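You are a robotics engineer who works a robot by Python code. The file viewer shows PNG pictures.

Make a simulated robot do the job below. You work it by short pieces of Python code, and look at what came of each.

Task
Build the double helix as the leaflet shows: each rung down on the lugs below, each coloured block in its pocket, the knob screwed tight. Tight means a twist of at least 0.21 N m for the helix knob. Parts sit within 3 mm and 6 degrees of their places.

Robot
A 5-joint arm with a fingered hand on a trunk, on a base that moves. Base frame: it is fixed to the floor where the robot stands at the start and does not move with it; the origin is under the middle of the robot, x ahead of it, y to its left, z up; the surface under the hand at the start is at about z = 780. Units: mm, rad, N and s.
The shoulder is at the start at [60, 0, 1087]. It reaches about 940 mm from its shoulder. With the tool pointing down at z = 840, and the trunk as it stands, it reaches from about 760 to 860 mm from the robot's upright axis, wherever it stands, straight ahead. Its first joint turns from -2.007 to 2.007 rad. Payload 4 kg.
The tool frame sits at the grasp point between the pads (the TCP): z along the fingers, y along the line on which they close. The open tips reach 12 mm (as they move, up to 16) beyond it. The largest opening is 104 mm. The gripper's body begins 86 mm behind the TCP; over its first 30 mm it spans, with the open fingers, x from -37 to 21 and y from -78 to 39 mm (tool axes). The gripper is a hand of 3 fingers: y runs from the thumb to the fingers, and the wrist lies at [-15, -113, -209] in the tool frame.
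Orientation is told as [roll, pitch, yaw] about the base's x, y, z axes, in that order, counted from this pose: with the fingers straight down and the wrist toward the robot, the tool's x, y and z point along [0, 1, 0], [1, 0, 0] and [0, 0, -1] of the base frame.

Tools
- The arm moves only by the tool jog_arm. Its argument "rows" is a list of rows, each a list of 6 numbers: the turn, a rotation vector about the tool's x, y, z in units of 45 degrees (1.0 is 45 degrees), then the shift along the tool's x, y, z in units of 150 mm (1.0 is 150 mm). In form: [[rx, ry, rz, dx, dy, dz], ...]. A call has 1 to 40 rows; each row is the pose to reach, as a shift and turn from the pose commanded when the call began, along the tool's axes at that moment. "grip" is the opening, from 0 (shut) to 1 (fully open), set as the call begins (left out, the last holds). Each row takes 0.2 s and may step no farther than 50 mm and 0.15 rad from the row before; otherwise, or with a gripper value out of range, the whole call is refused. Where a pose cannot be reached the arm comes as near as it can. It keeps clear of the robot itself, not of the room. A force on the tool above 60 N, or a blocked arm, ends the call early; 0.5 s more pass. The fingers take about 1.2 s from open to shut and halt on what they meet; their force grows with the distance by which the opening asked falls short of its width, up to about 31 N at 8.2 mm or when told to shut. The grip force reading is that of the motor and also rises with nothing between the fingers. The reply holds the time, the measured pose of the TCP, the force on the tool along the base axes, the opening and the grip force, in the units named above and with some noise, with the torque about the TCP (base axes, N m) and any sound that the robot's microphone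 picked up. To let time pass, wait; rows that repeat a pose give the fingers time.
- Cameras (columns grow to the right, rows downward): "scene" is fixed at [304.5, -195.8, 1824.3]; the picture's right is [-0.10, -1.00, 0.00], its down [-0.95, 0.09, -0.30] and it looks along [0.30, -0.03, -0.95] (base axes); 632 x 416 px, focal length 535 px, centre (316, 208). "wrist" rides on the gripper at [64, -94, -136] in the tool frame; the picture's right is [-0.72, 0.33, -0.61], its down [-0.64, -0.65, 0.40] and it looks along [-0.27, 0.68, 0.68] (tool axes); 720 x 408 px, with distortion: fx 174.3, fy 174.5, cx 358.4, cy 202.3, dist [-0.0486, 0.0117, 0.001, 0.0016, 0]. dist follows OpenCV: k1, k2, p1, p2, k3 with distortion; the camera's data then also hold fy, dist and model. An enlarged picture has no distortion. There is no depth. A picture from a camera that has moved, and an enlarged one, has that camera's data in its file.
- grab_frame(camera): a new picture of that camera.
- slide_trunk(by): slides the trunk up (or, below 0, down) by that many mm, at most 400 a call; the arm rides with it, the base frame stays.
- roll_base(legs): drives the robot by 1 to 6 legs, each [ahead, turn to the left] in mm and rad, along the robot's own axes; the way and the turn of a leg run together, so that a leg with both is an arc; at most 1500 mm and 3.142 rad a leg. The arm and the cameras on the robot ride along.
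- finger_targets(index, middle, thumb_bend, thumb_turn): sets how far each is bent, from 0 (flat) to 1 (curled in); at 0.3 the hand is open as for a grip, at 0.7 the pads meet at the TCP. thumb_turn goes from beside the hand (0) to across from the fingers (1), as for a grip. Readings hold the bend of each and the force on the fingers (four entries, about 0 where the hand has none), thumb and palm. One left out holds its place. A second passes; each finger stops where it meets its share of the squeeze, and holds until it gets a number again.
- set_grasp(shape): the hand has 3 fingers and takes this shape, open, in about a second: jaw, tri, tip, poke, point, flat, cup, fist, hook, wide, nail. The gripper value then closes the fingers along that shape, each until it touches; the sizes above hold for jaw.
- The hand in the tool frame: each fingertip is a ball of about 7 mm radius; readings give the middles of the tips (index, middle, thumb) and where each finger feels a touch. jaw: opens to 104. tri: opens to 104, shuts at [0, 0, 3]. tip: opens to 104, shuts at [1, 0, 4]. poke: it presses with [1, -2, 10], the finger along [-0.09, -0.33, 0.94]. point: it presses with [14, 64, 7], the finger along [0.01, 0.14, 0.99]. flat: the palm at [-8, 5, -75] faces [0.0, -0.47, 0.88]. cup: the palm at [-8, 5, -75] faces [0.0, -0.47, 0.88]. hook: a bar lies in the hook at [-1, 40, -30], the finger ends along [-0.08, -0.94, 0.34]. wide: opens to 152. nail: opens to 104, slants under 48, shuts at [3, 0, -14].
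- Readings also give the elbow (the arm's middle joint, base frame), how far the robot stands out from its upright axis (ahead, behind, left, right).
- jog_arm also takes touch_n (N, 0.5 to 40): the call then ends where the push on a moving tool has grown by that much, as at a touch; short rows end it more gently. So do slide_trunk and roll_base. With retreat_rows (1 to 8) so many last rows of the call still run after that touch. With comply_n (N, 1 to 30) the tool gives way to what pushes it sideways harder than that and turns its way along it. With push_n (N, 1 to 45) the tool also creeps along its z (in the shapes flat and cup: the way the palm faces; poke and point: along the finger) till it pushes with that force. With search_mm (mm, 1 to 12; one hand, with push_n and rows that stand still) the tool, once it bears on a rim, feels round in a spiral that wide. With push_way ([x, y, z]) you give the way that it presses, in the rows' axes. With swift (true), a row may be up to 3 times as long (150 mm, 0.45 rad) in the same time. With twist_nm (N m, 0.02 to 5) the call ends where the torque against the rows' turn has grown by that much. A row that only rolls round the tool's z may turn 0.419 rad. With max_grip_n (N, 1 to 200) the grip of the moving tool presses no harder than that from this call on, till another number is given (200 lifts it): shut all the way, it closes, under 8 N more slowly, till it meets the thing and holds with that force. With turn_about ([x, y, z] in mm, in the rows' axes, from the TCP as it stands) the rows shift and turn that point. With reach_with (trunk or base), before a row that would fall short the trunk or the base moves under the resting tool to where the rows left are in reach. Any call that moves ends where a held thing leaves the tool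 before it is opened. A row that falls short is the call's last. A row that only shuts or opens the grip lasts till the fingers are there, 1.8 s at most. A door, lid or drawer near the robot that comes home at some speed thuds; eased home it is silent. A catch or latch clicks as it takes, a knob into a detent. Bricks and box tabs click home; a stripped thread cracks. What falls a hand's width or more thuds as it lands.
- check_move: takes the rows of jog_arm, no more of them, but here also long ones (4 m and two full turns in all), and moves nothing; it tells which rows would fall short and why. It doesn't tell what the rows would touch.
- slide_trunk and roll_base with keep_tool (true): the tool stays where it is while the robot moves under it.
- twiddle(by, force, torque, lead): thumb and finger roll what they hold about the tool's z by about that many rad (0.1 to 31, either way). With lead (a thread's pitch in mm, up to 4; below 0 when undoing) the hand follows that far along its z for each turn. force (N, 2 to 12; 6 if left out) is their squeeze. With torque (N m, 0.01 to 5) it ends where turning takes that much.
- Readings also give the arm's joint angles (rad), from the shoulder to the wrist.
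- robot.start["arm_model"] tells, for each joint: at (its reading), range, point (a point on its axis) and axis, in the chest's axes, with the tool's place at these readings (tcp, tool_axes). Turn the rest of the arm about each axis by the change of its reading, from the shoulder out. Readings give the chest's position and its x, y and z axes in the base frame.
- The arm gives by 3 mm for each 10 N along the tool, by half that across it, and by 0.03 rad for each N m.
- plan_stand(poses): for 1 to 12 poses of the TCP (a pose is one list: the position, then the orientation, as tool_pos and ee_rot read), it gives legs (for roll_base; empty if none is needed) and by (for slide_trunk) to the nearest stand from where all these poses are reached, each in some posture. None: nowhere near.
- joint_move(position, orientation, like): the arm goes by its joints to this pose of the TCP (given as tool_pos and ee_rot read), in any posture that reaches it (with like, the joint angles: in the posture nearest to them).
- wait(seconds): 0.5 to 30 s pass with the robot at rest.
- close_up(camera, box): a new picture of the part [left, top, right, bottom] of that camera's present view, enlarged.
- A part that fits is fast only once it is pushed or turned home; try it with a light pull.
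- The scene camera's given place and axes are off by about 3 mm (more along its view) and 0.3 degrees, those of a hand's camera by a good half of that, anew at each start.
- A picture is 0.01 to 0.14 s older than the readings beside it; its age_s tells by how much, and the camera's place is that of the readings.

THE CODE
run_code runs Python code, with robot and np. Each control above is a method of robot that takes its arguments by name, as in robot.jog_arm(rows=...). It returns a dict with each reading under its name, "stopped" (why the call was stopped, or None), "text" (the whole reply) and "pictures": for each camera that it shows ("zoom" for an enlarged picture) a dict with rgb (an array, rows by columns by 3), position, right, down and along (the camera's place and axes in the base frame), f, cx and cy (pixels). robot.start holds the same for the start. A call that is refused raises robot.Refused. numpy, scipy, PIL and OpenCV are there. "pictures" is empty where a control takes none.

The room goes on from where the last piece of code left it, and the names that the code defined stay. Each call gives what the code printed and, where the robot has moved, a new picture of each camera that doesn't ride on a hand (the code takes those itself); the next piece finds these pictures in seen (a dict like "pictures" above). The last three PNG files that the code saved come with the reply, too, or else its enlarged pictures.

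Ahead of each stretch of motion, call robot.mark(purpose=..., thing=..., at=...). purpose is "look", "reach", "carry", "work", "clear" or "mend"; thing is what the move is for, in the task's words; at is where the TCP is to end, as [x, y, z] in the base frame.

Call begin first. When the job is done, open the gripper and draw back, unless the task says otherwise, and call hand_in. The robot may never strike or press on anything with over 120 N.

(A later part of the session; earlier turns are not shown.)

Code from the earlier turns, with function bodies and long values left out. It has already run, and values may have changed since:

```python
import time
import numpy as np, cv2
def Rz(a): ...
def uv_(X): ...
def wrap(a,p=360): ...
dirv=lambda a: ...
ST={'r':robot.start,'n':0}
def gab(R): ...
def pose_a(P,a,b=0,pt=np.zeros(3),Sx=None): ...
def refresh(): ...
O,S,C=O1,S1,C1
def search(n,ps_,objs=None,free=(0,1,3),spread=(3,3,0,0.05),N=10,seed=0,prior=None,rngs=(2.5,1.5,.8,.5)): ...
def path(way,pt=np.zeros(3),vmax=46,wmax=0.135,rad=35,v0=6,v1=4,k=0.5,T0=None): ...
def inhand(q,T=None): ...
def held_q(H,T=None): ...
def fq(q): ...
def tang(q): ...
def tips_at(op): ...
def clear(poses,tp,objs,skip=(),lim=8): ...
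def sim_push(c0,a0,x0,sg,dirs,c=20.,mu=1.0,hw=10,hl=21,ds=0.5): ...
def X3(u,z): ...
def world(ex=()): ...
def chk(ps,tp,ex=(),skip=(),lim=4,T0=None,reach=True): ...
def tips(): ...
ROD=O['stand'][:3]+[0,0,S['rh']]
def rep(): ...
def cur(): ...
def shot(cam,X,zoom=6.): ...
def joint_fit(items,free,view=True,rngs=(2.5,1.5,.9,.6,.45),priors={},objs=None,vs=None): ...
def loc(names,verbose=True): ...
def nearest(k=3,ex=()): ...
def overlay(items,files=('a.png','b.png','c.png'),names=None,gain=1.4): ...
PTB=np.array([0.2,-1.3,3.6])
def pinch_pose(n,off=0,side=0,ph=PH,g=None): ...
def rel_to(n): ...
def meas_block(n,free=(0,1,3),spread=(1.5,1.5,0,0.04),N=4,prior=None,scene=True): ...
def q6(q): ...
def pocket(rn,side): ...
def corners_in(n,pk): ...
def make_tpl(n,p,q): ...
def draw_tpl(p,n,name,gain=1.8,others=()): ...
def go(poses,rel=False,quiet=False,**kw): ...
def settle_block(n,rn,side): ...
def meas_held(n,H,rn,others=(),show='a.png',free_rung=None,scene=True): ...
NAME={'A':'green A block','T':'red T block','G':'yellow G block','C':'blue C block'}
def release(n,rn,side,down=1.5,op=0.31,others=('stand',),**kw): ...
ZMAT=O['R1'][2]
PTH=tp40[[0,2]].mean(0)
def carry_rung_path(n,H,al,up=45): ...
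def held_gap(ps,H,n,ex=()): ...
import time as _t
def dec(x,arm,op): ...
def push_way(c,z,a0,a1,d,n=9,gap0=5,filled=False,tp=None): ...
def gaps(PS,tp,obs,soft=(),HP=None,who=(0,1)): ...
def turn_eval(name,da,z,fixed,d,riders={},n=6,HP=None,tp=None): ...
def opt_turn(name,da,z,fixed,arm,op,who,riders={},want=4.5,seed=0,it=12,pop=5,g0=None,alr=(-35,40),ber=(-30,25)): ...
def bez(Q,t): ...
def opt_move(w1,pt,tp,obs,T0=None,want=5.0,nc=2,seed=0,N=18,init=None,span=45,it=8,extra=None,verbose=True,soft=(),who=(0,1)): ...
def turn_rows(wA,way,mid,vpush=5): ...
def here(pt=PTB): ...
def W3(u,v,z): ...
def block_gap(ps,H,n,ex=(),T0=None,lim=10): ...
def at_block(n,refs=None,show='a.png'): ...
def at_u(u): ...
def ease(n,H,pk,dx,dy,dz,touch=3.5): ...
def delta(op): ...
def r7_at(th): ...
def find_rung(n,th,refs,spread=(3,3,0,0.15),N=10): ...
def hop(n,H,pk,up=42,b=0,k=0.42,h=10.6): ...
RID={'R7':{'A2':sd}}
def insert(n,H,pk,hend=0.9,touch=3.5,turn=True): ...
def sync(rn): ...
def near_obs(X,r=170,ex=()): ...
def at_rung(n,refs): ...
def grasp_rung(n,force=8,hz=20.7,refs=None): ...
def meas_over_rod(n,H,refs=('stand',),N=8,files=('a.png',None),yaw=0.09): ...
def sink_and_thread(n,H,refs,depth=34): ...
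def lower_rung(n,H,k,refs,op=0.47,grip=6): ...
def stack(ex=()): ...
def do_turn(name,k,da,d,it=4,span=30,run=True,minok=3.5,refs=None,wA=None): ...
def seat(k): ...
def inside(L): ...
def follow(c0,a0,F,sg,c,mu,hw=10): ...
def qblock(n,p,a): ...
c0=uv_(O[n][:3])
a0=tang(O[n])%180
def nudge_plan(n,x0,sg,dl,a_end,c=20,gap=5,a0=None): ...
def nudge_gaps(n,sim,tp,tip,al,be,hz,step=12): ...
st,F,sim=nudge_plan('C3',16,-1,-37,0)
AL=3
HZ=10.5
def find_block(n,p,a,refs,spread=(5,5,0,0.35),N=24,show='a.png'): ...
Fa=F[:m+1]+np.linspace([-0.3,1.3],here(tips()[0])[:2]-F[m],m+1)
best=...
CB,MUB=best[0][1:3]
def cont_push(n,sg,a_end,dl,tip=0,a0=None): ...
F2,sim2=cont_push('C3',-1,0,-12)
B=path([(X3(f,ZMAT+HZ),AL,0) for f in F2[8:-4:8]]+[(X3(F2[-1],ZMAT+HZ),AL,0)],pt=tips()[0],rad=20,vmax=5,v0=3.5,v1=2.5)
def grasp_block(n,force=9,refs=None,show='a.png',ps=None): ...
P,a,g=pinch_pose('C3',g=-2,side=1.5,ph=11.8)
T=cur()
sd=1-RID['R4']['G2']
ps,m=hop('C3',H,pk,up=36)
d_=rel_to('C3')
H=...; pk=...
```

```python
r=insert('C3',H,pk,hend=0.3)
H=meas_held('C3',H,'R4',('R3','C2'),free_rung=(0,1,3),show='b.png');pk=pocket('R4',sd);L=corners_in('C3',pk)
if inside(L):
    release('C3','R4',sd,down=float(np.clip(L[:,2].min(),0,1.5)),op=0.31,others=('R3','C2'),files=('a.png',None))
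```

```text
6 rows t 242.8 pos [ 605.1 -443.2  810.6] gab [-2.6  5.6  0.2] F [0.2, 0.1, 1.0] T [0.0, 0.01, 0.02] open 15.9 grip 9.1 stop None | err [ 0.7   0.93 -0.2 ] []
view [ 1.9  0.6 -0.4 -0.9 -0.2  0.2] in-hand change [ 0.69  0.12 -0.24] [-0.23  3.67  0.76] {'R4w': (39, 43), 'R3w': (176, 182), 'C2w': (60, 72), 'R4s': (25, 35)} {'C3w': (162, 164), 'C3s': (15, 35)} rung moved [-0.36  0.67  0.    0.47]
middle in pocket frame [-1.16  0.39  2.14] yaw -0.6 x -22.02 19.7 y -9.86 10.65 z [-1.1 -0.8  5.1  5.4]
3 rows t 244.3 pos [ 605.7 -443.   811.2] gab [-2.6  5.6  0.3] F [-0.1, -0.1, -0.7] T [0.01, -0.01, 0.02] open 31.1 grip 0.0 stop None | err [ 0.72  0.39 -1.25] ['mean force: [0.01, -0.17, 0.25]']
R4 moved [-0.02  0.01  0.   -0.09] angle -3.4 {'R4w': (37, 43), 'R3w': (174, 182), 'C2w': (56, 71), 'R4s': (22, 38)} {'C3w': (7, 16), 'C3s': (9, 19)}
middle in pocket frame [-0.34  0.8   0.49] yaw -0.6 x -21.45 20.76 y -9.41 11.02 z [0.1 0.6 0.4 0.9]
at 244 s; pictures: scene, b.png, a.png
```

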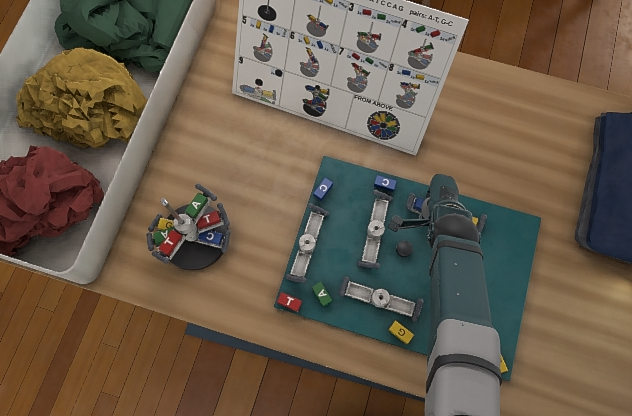

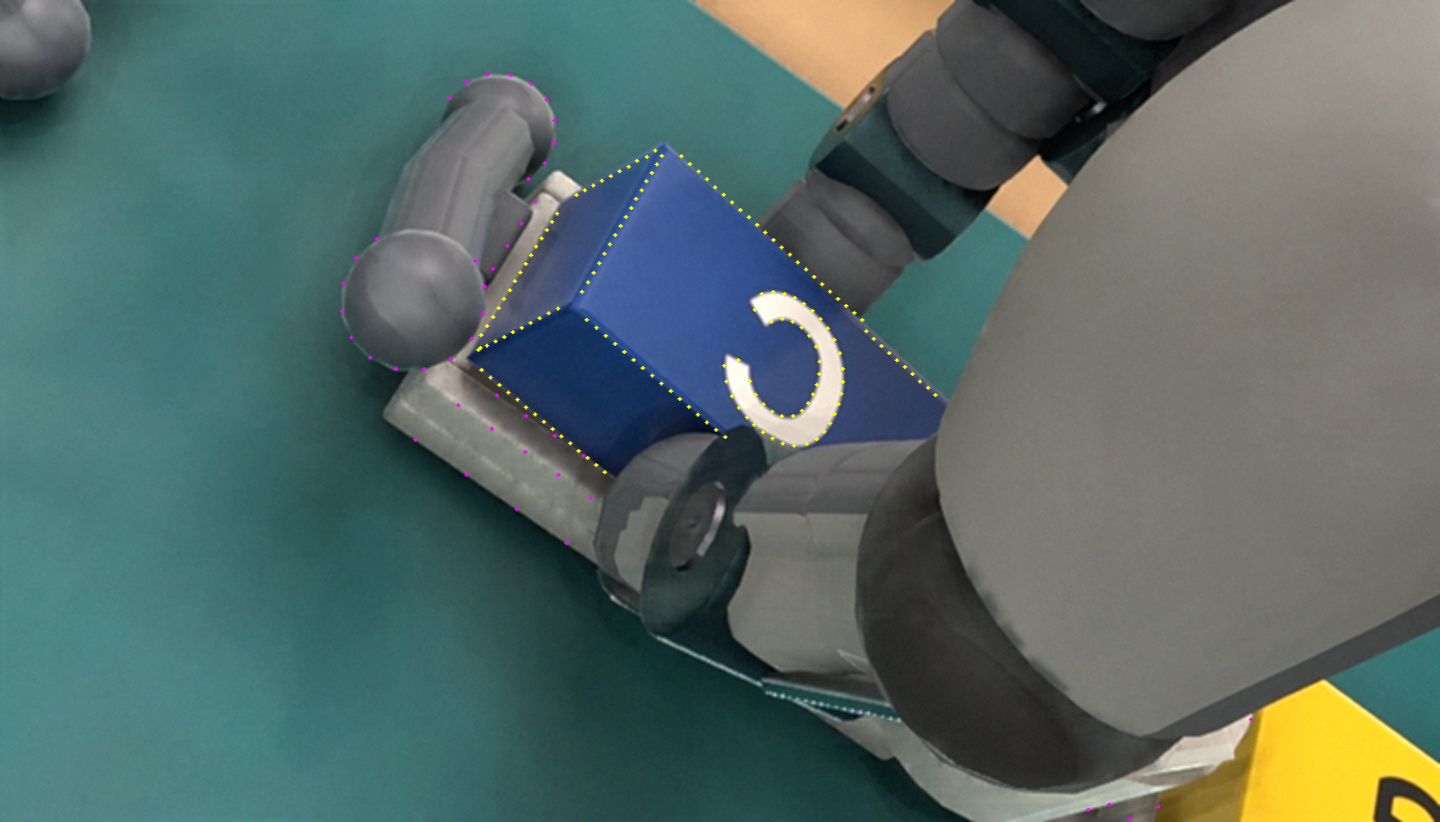

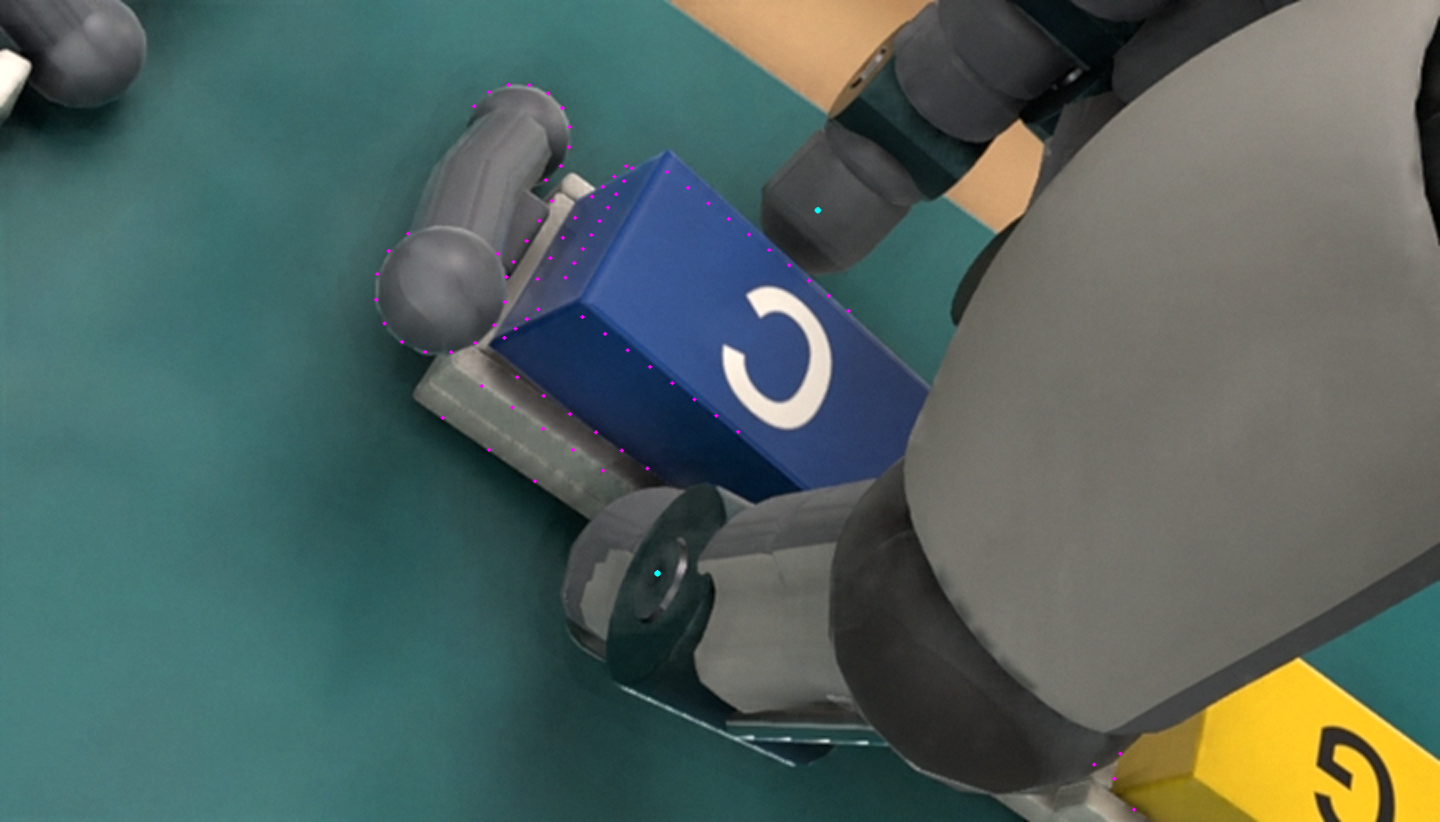

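```python
n='C3';refresh();q=held_q(H);q[2]=pk[2]+2.5;O[n]=q
pw=shot('wrist',O[n][:3]+[0,0,8],5.5);psn=shot('scene',O[n][:3],6)
O[n],e=search(n,[pw,psn],free=range(6),spread=(1,1,1,.02,.03,.03),N=10,prior=0.15);print(e,make_tpl(n,pw,O[n]));L=corners_in(n,pk);print(rel_to(n))
overlay([pw,psn],files=('a.png','b.png'),names=[n,'R4'],gain=1.5)
```

```text
(63, 88, 0.063) (162, 49)
middle in pocket frame [-1.6   0.07  2.71] yaw -0.3 x -22.4 19.2 y -10.02 10.17 z [-0.5 -0.8  6.3  5.9]
[ 2.39 -0.02 10.4 ]
at 244 s; pictures: a.png, b.png
```

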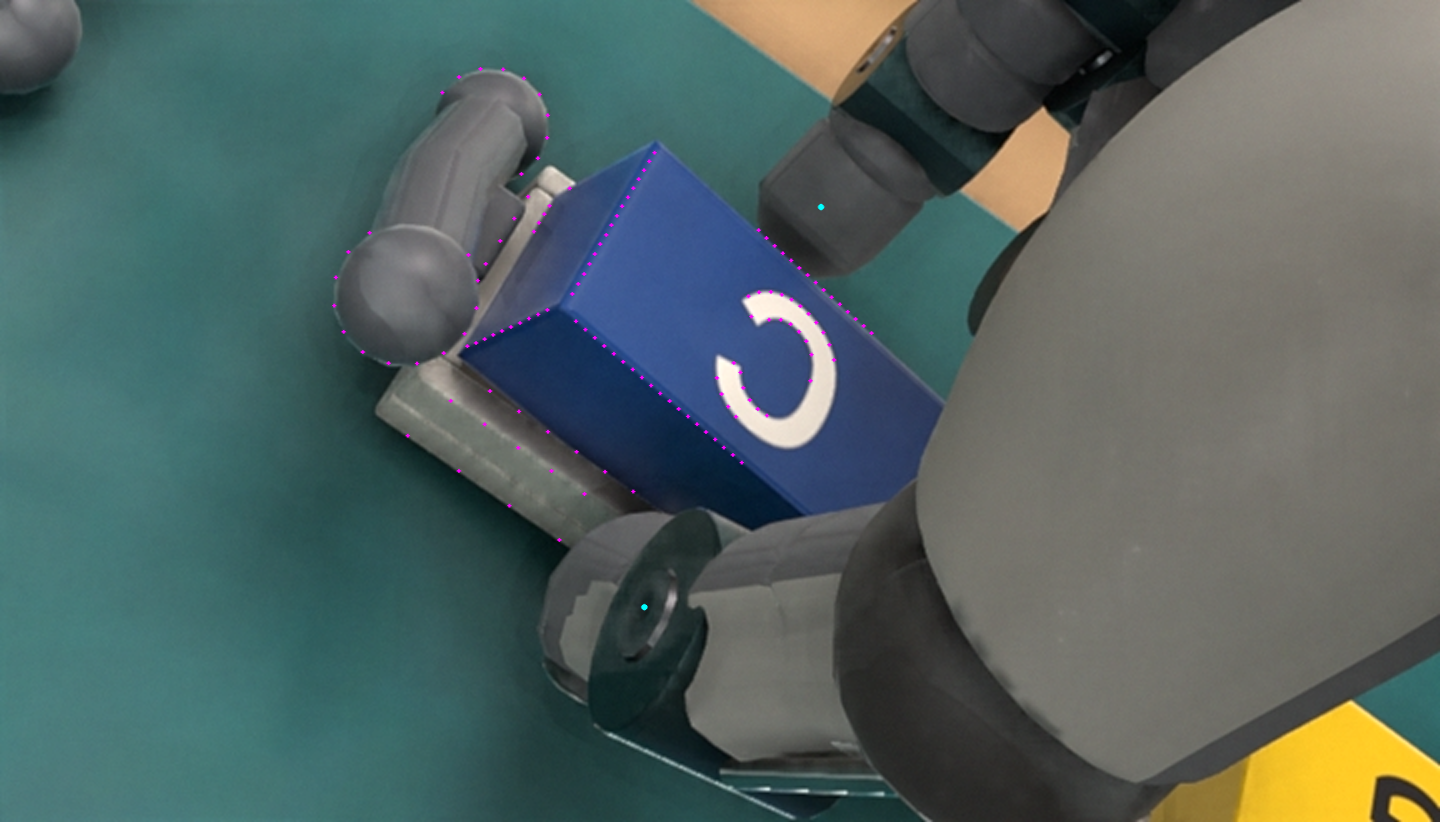

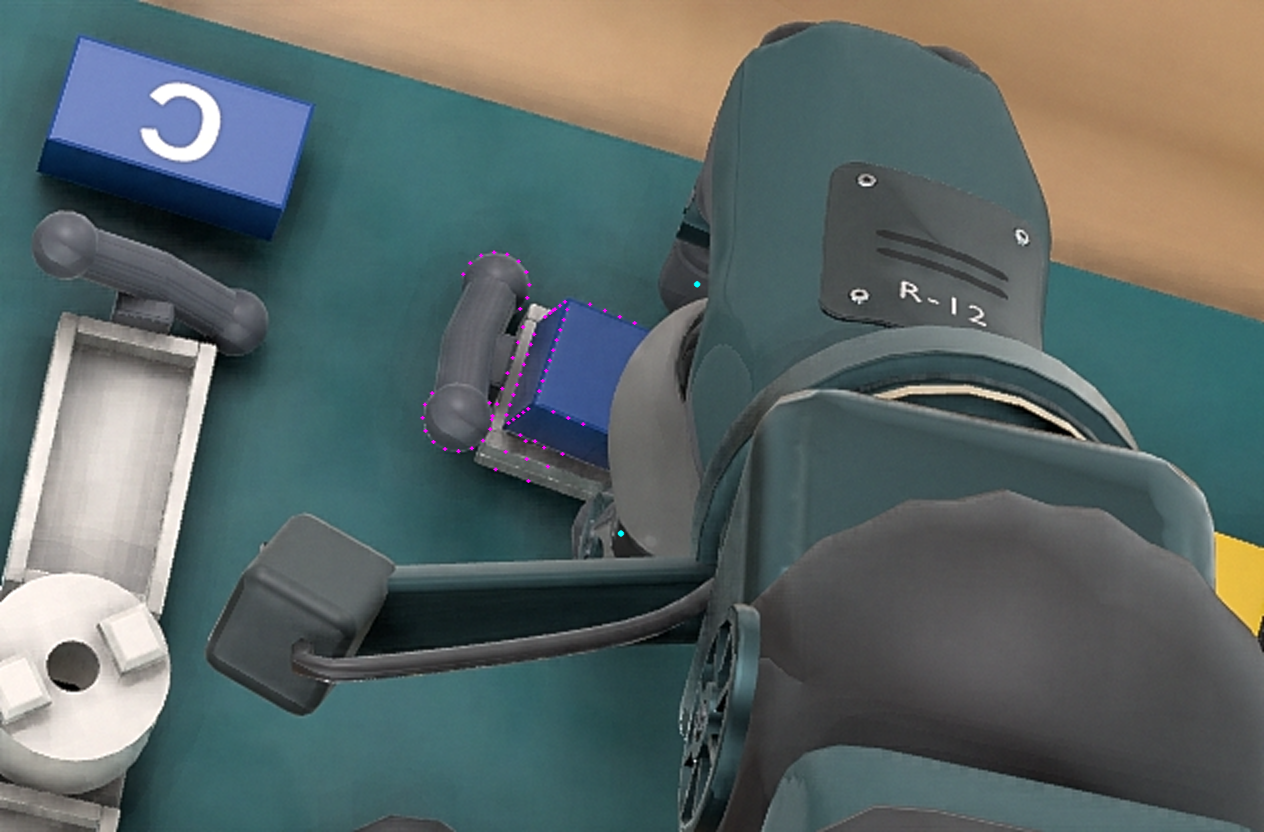

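```python
T=cur();robot.mark(purpose='mend',thing=NAME['C'],at=list(map(float,T[0]+Rz(pk[3])@[2,0,0])))
H=inhand(O['C3'])
r=go([T],rel=True,grip=0.0,max_grip_n=7)
T=cur();d=Rz(pk[3])@[2.0,0,0]
r=go([(T[0]+d*0.5+[0,0,0.2],T[1]),(T[0]+d+[0,0,0.2],T[1]),(T[0]+d,T[1])],rel=True,touch_n=4)
H=meas_held('C3',H,'R4',('R3','C2'),free_rung=(0,1,3),show='b.png');pk=pocket('R4',sd);L=corners_in('C3',pk)
```

```text
1 rows t 245.6 pos [ 605.9 -443.2  811.4] gab [-2.6  5.6  0.3] F [-0.5, 0.6, -0.7] T [-0.02, -0.02, -0.02] open 16.0 grip 7.0 stop None | err [ 0.86  0.29 -0.06] ['mean force: [0.14, 0.09, 0.05]']
3 rows t 246.4 pos [ 605.6 -446.2  811.7] gab [-2.9  5.4  0.1] F [0.1, 0.9, -0.3] T [-0.01, 0.0, 0.01] open 14.9 grip 7.4 stop None | err [ 1.01 -1.48  0.99] []
view [ 1.6  0.5  0.2 -0.7  0.2  0.1] in-hand change [-0.02 -1.02 -0.01] [-1.08 -0.32 -0.82] {'R4w': (45, 48), 'R3w': (176, 184), 'C2w': (60, 70), 'R4s': (34, 41)} {'C3w': (153, 155), 'C3s': (23, 37)} rung moved [-0.19 -0.19  0.    0.62]
middle in pocket frame [0.42 0.88 3.53] yaw -0.1 x -20.38 21.23 y -9.12 10.88 z [ 0.7 -0.1  7.1  6.4]
at 246 s; pictures: scene, b.png
```

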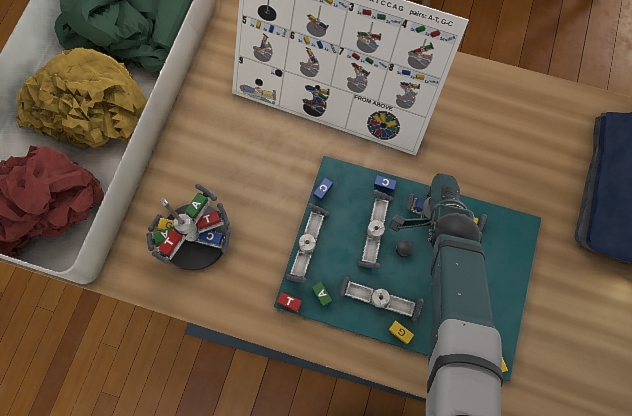

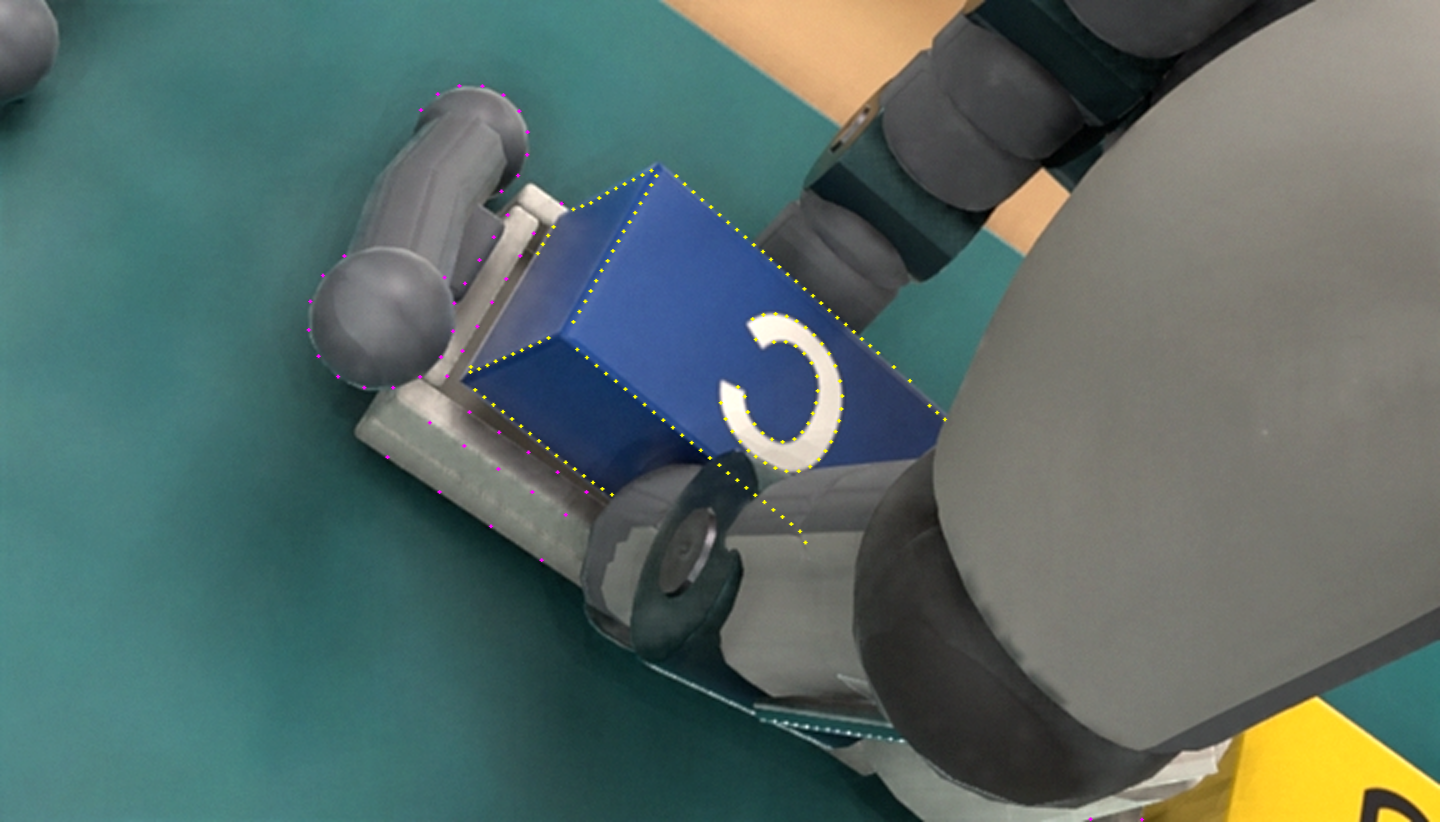

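```python
r=ease('C3',H,pk,-0.1,-0.7,-1.6)
H=meas_held('C3',H,'R4',('R3','C2'),free_rung=(0,1,3),show='b.png');pk=pocket('R4',sd);L=corners_in('C3',pk)
if abs(L[:,1]).max()<11.0 and L[:,0].min()>-21.3:
    release('C3','R4',sd,down=0,op=0.31,others=('R3','C2'),files=('a.png',None))
```

```text
3 rows t 247.3 pos [ 605.  -445.4  811.1] gab [-2.9  5.4  0.1] F [0.6, 0.5, -0.6] T [-0.01, -0.01, 0.02] open 14.8 grip 6.5 stop None | err [ 0.58 -0.49 -0.01] []
view [ 1.   0.7 -0.3 -0.4  0.5  1.1] in-hand change [-0.02  0.01 -0.03] [-0.05 -0.02 -0.15] {'R4w': (47, 49), 'R3w': (180, 187), 'C2w': (57, 70), 'R4s': (36, 44)} {'C3w': (152, 156), 'C3s': (21, 29)} rung moved [-0.32  0.2   0.    0.46]
middle in pocket frame [0.22 0.84 2.94] yaw -0.4 x -20.63 21.08 y -9.25 10.93 z [ 0.1 -0.7  6.6  5.8]
3 rows t 248.6 pos [ 605.1 -445.5  811. ] gab [-2.9  5.4  0.1] F [-0.3, 0.4, 1.0] T [-0.02, -0.02, 0.01] open 31.7 grip 0.0 stop None | err [ 0.65 -0.78 -1.07] ['mean force: [-0.05, -0.08, 0.01]']
R4 moved [ 0.04  0.02  0.   -0.1 ] angle -2.4 {'R4w': (47, 51), 'R3w': (175, 185), 'C2w': (55, 70), 'R4s': (33, 45)} {'C3w': (35, 36), 'C3s': (14, 27)}
middle in pocket frame [ 0.28 -0.08  0.33] yaw 0.3 x -20.77 21.32 y -10.18 10.02 z [0.5 0.5 0.2 0.1]
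at 249 s; pictures: scene, b.png, a.png
```

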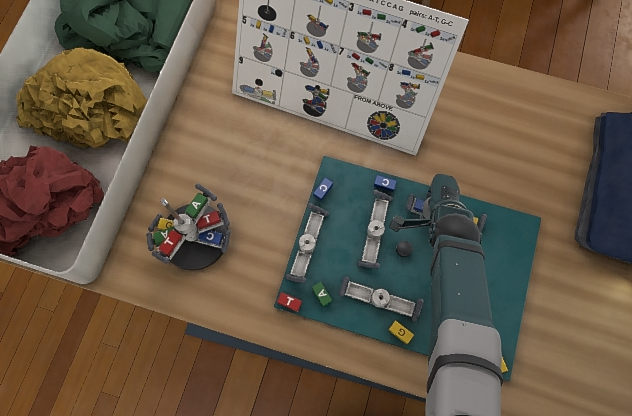

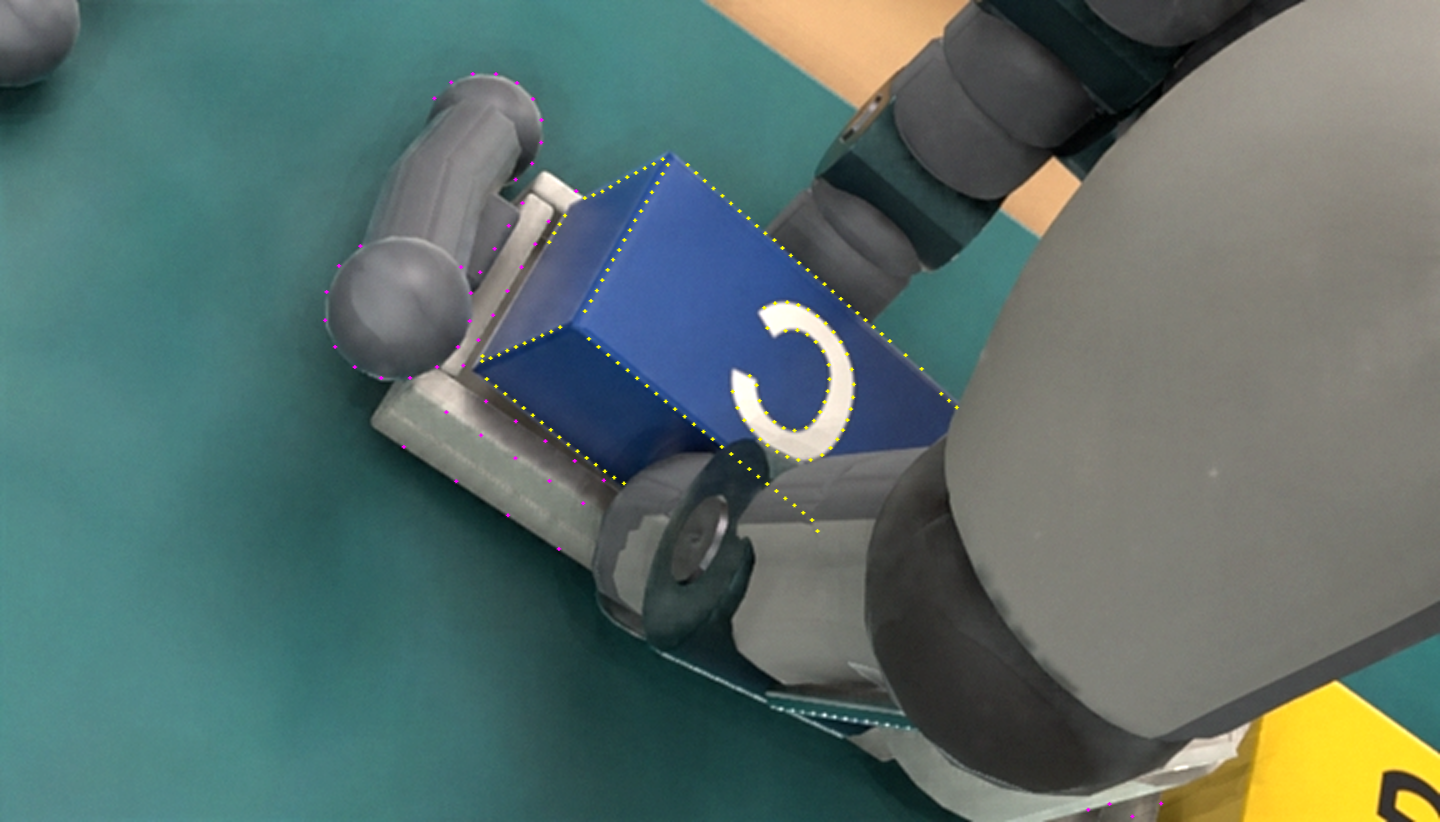

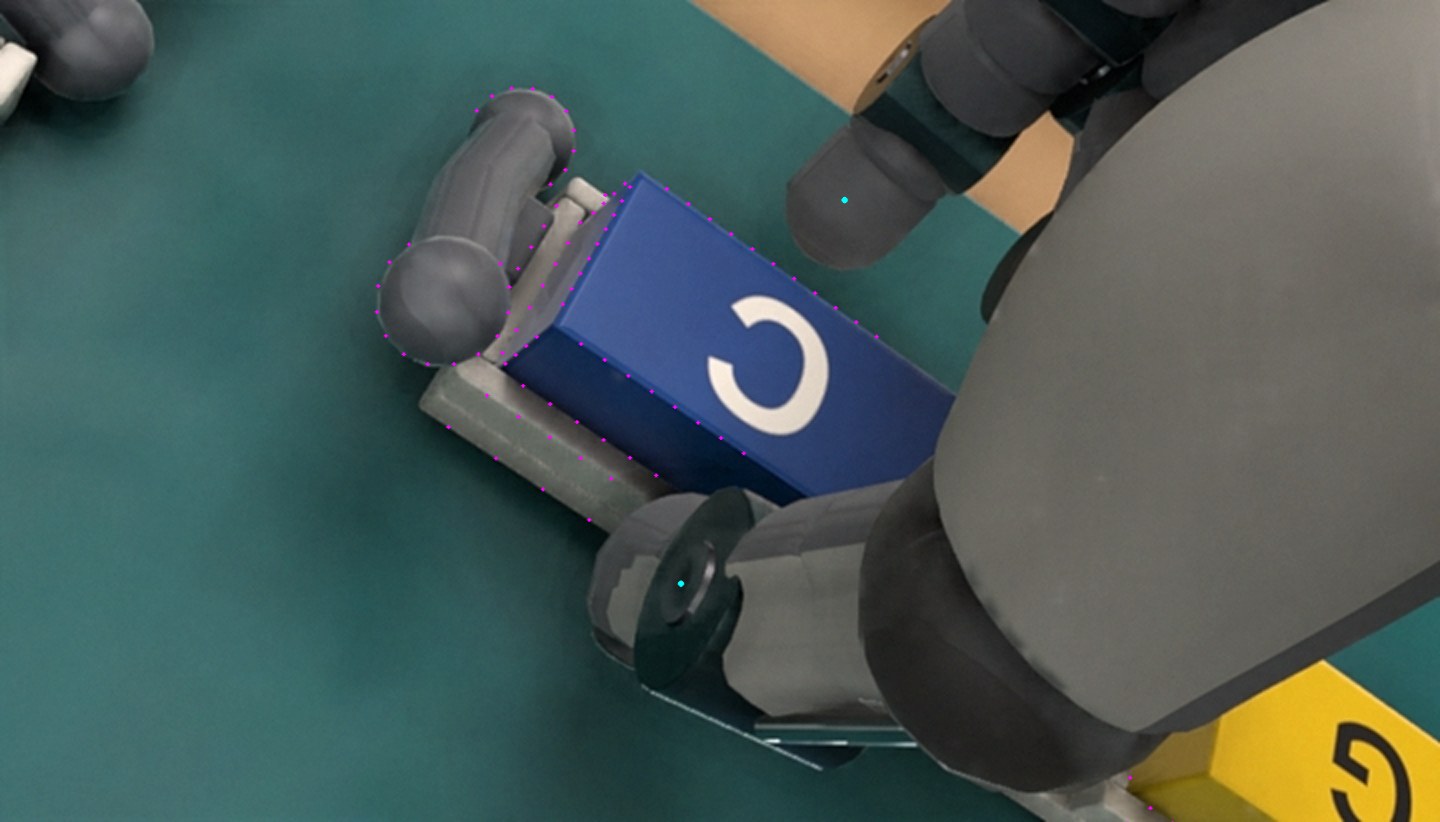

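```python
settle_block('C3','R4',sd);RID['R4']['C3']=sd;sync('R4')
def inside(L):
    hi=L[L[:,2].argsort()[2:]];lo=L[L[:,2].argsort()[:2]]
    if abs(L[:,1]-0.3).max()>11.0 or lo[:,2].max()>3.2: return False
    return hi[:,2].max()<3.8 or (abs(hi[:,0]).max()<21.4 and lo[:,2].mean()<1.5)
def arrive(n,al,Sx=None):
    g1=gab(pose_a(O[n][:3]+[0,0,21],al,0,PTH)[1])[0];g2=gab(pose_a(ROD,al,0,PTH,Sx)[1])[0];return g2-g1
dg=arrive('R4',22);print(dg,tang(O['R4'])+dg)
sv=O['R4'].copy();O['R4']=np.r_[O['stand'][:2],seat(4)+4.7,sv[3]+np.radians(dg)];da=111.5-tang(O['R4']);print(da)
t0=_t.time()
try: RES=[opt_turn('R4',da,O['R4'][2],stack(),arm,49,who,riders=RID['R4'],it=8,g0=(14,22,0),alr=(-35,50)) for arm,who in((0,(1,)),(1,(0,)),(1,(1,)))]
finally: O['R4']=sv
print(_t.time()-t0)
```

```text
40.16660413161247 37.77668725342579
73.72331274657424
(38) cost 0.04 {'op': 49, 'arm': 0, 'who': [1], 'r': [46.7, 46.7, 46.7], 'al': [25.2, 25.2, 25.2], 'be': [0.0, 0.0, 0.0], 'hz': 7.0} min (6.41, 'th3/G2') pusher t47 t47 t47 t47 t47 t47 t47
(218) cost 0.41 {'op': 49, 'arm': 1, 'who': [0], 'r': [53.0, 52.9, 52.9], 'al': [-10.5, -10.5, -10.6], 'be': [1.0, 1.0, 1.1], 'hz': 7.0} min (4.5, 'md1/C3') pusher i53 i53 i53 i53 i53 i53 i53
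(218) cost 0.80 {'op': 49, 'arm': 1, 'who': [1], 'r': [43.6, 44.2, 44.9], 'al': [7.7, -2.0, -2.2], 'be': [26.0, 22.8, 22.8], 'hz': 6.8} min (4.63, 'th3/C3') pusher t44 t44 t44 t44 t44 t45 t45
31.932851314544678
at 249 s; pictures: none, as the robot has not moved
```

```python
G=O['R4'][:3]+[0,0,21.0];AR=22
print(clear([pose_a(G,AR,0,PTH)],tips_at(45),world(),lim=8),clear([pose_a(G,AR,0,PTH)],tips_at(28),world(('R4',)),lim=8))
wA=opt_move((G,AR,0),PTH,tips_at(45),near_obs(G,120),want=6,it=4,span=25)
ps=path(wA,pt=PTH,rad=50,vmax=22,v0=6,v1=4,wmax=0.2);cl=chk(ps,tips_at(45),lim=7)
if min([v[0] for v in cl.values()]+[9])>4:
    robot.mark(purpose='reach',thing='rung 4',at=list(map(float,ps[-1][0])))
    r=go(ps,grip=0.44);at_rung('R4',['R3','C2','R1'])
```

```text
{('th3', 'R4'): (6.8, 0), ('ix3', 'R4'): (7.3, 0)} {}
length 39 (straight 39) cost 48 ends 10.19 6.75 min inside (5.98, 'md2/R4')  ctl [1.0, -0.0, 1.0, 0.0, -0.0, 0.0, -1.0, 1.0, -0.0, -0.0]
9 rows; every row is in reach ; gaps {('md1', 'R4'): (6.6, 3), ('md2', 'R4'): (6.1, 4), ('ix3', 'R4'): (6.3, 5), ('th3', 'R4'): (6.8, 8)}
9 rows t 250.8 pos [ 585.9 -479.7  813.7] gab [-26.   22.    0.3] F [-0.3, 0.1, 0.7] T [0.03, 0.0, -0.01] open 43.1 grip 0.1 stop None | err [-0.52  0.54 -0.45] []
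view [ 1.23  0.5  -0.68  0.08 -0.32  0.72] tool shift [-0.04 -0.17  0.6 ] {'R3w': (148, 164), 'C2w': (65, 82)}
R4 moved [-0.13 -0.12  0.    0.03] (140, 213, 0.107) pinch [ 0.27  0.06 21.3 ]
at 251 s; pictures: scene, a.png, b.png
```

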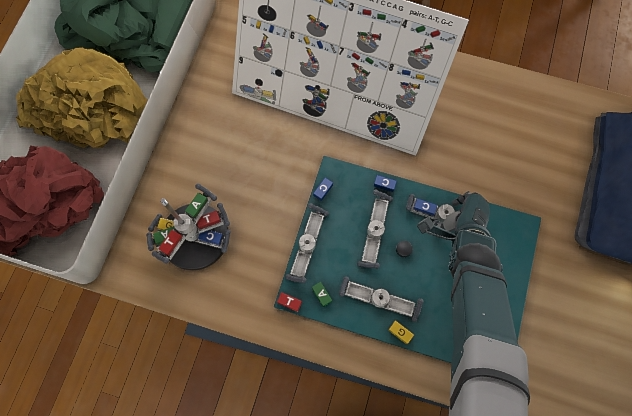

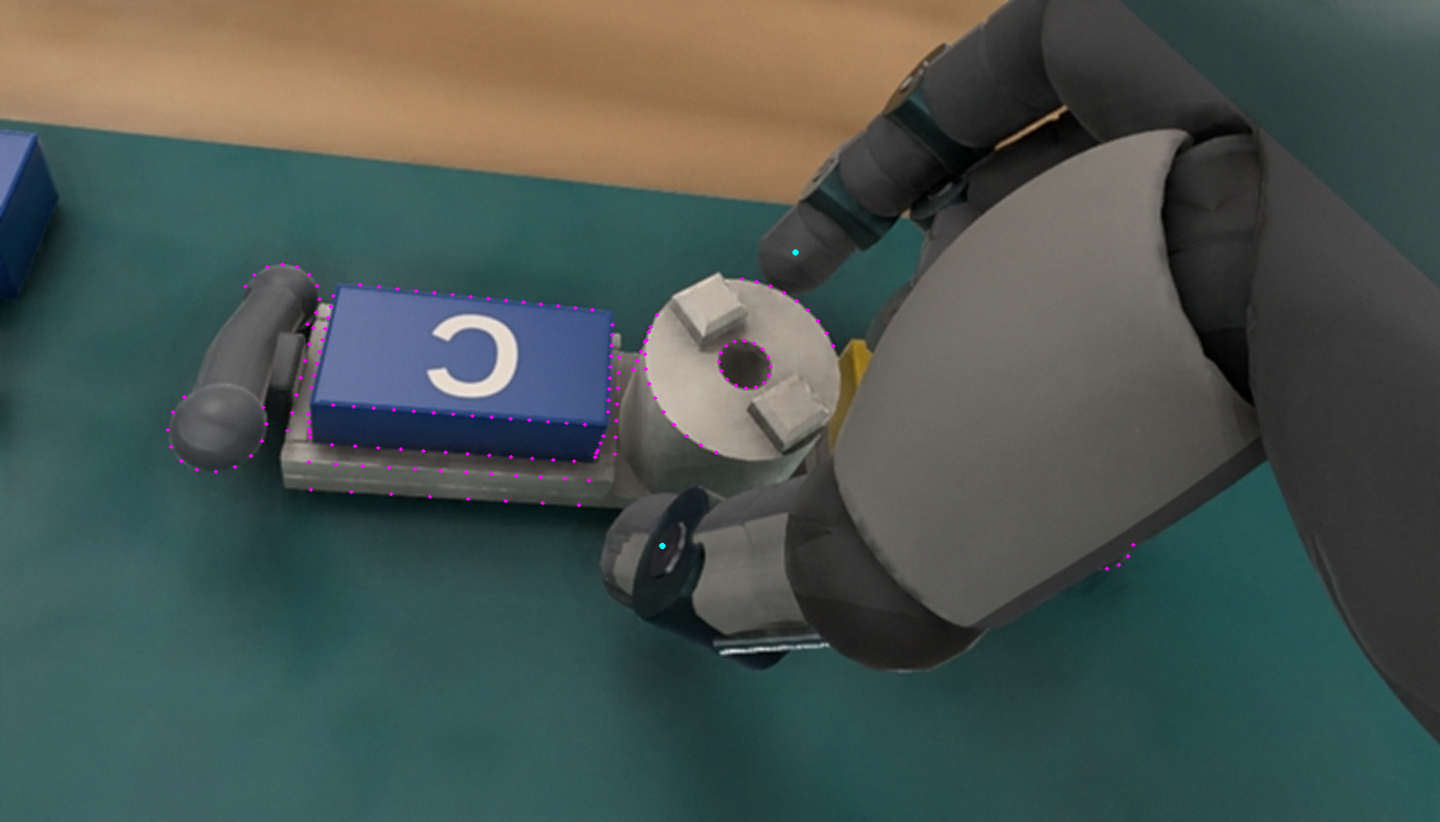

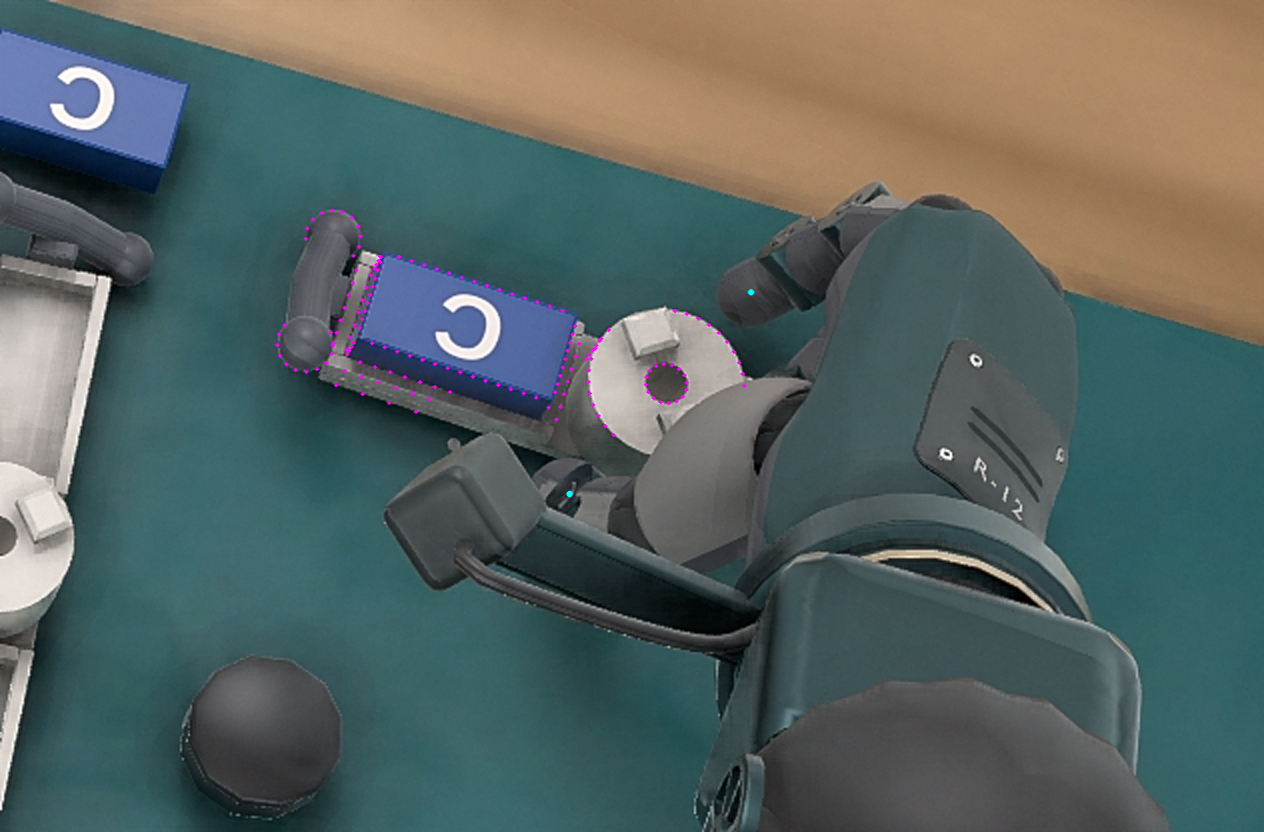

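```python
H=grasp_rung('R4',force=9,refs=['R3','C2'])
al=gab(cur()[1])[1];rid=tuple(RID['R4'])
ps=carry_rung_path('R4',H,al)
cl=chk(ps,tips(),ex=('R4',)+rid,lim=8);hg=held_gap(ps,H,'R4',ex=rid);print(hg)
d_=rel_to('R4')
if not cl and not hg and np.linalg.norm(d_[:2])<1.8:
    robot.mark(purpose='carry',thing='rung 4',at=list(map(float,np.r_[ROD[:2],seat(4)+25])))
    r=go(ps)
    REF=('stand','R6','R2','R7','A2','T3')
    H=meas_over_rod('R4',H,refs=REF,files=('b.png','c.png'))
```

```text
1 rows t 252.3 pos [ 585.8 -479.6  813.9] gab [-26.   21.9   0.2] F [0.0, -0.9, -0.4] T [0.03, 0.03, 0.01] open 22.9 grip 9.3 stop None | err [-0.07  0.29 -0.44] ['mean force: [0.05, 0.17, -0.02]']
view [ 1.08  0.55 -0.83  0.13 -0.33  0.71] tool shift [-0.01 -0.22  0.59] {'R3w': (150, 164), 'C2w': (71, 82)}
R4 moved [-0.96  1.65  0.39  0.96  0.45 -0.23] angle -1.4 (206, 0.112) pinch [-0.23 -0.65 21.22] tips [ 1.03 16.95  4.08] [  0.2  -22.1    2.99]
20 rows; every row is in reach ; gaps {}
{}
20 rows t 256.7 pos [ 595.1   21.7 1054.8] gab [14.3 22.1 -0.2] F [-0.2, -0.1, -1.3] T [0.01, 0.01, 0.03] open 22.7 grip 8.8 stop None | err [ 0.84 -0.46  0.67] []
view [ 1.86  1.08 -0.72  0.22  1.51  0.22] tool shift [0.04 1.72 0.08] {'standw': (30, 61), 'R6w': (66, 120), 'R2w': (44, 104), 'R7w': (90, 140), 'A2w': (0, 15), 'T3w': (27, 46)}
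R4 vs rod [ 0.96  1.76 14.52] angle 37.9 tilt [0.96 0.95] (90, 143, 0.076) in-hand change [ 0.32 -0.05  0.37] [0.87 0.17 1.39]
at 257 s; pictures: scene, a.png, b.png, c.png
```

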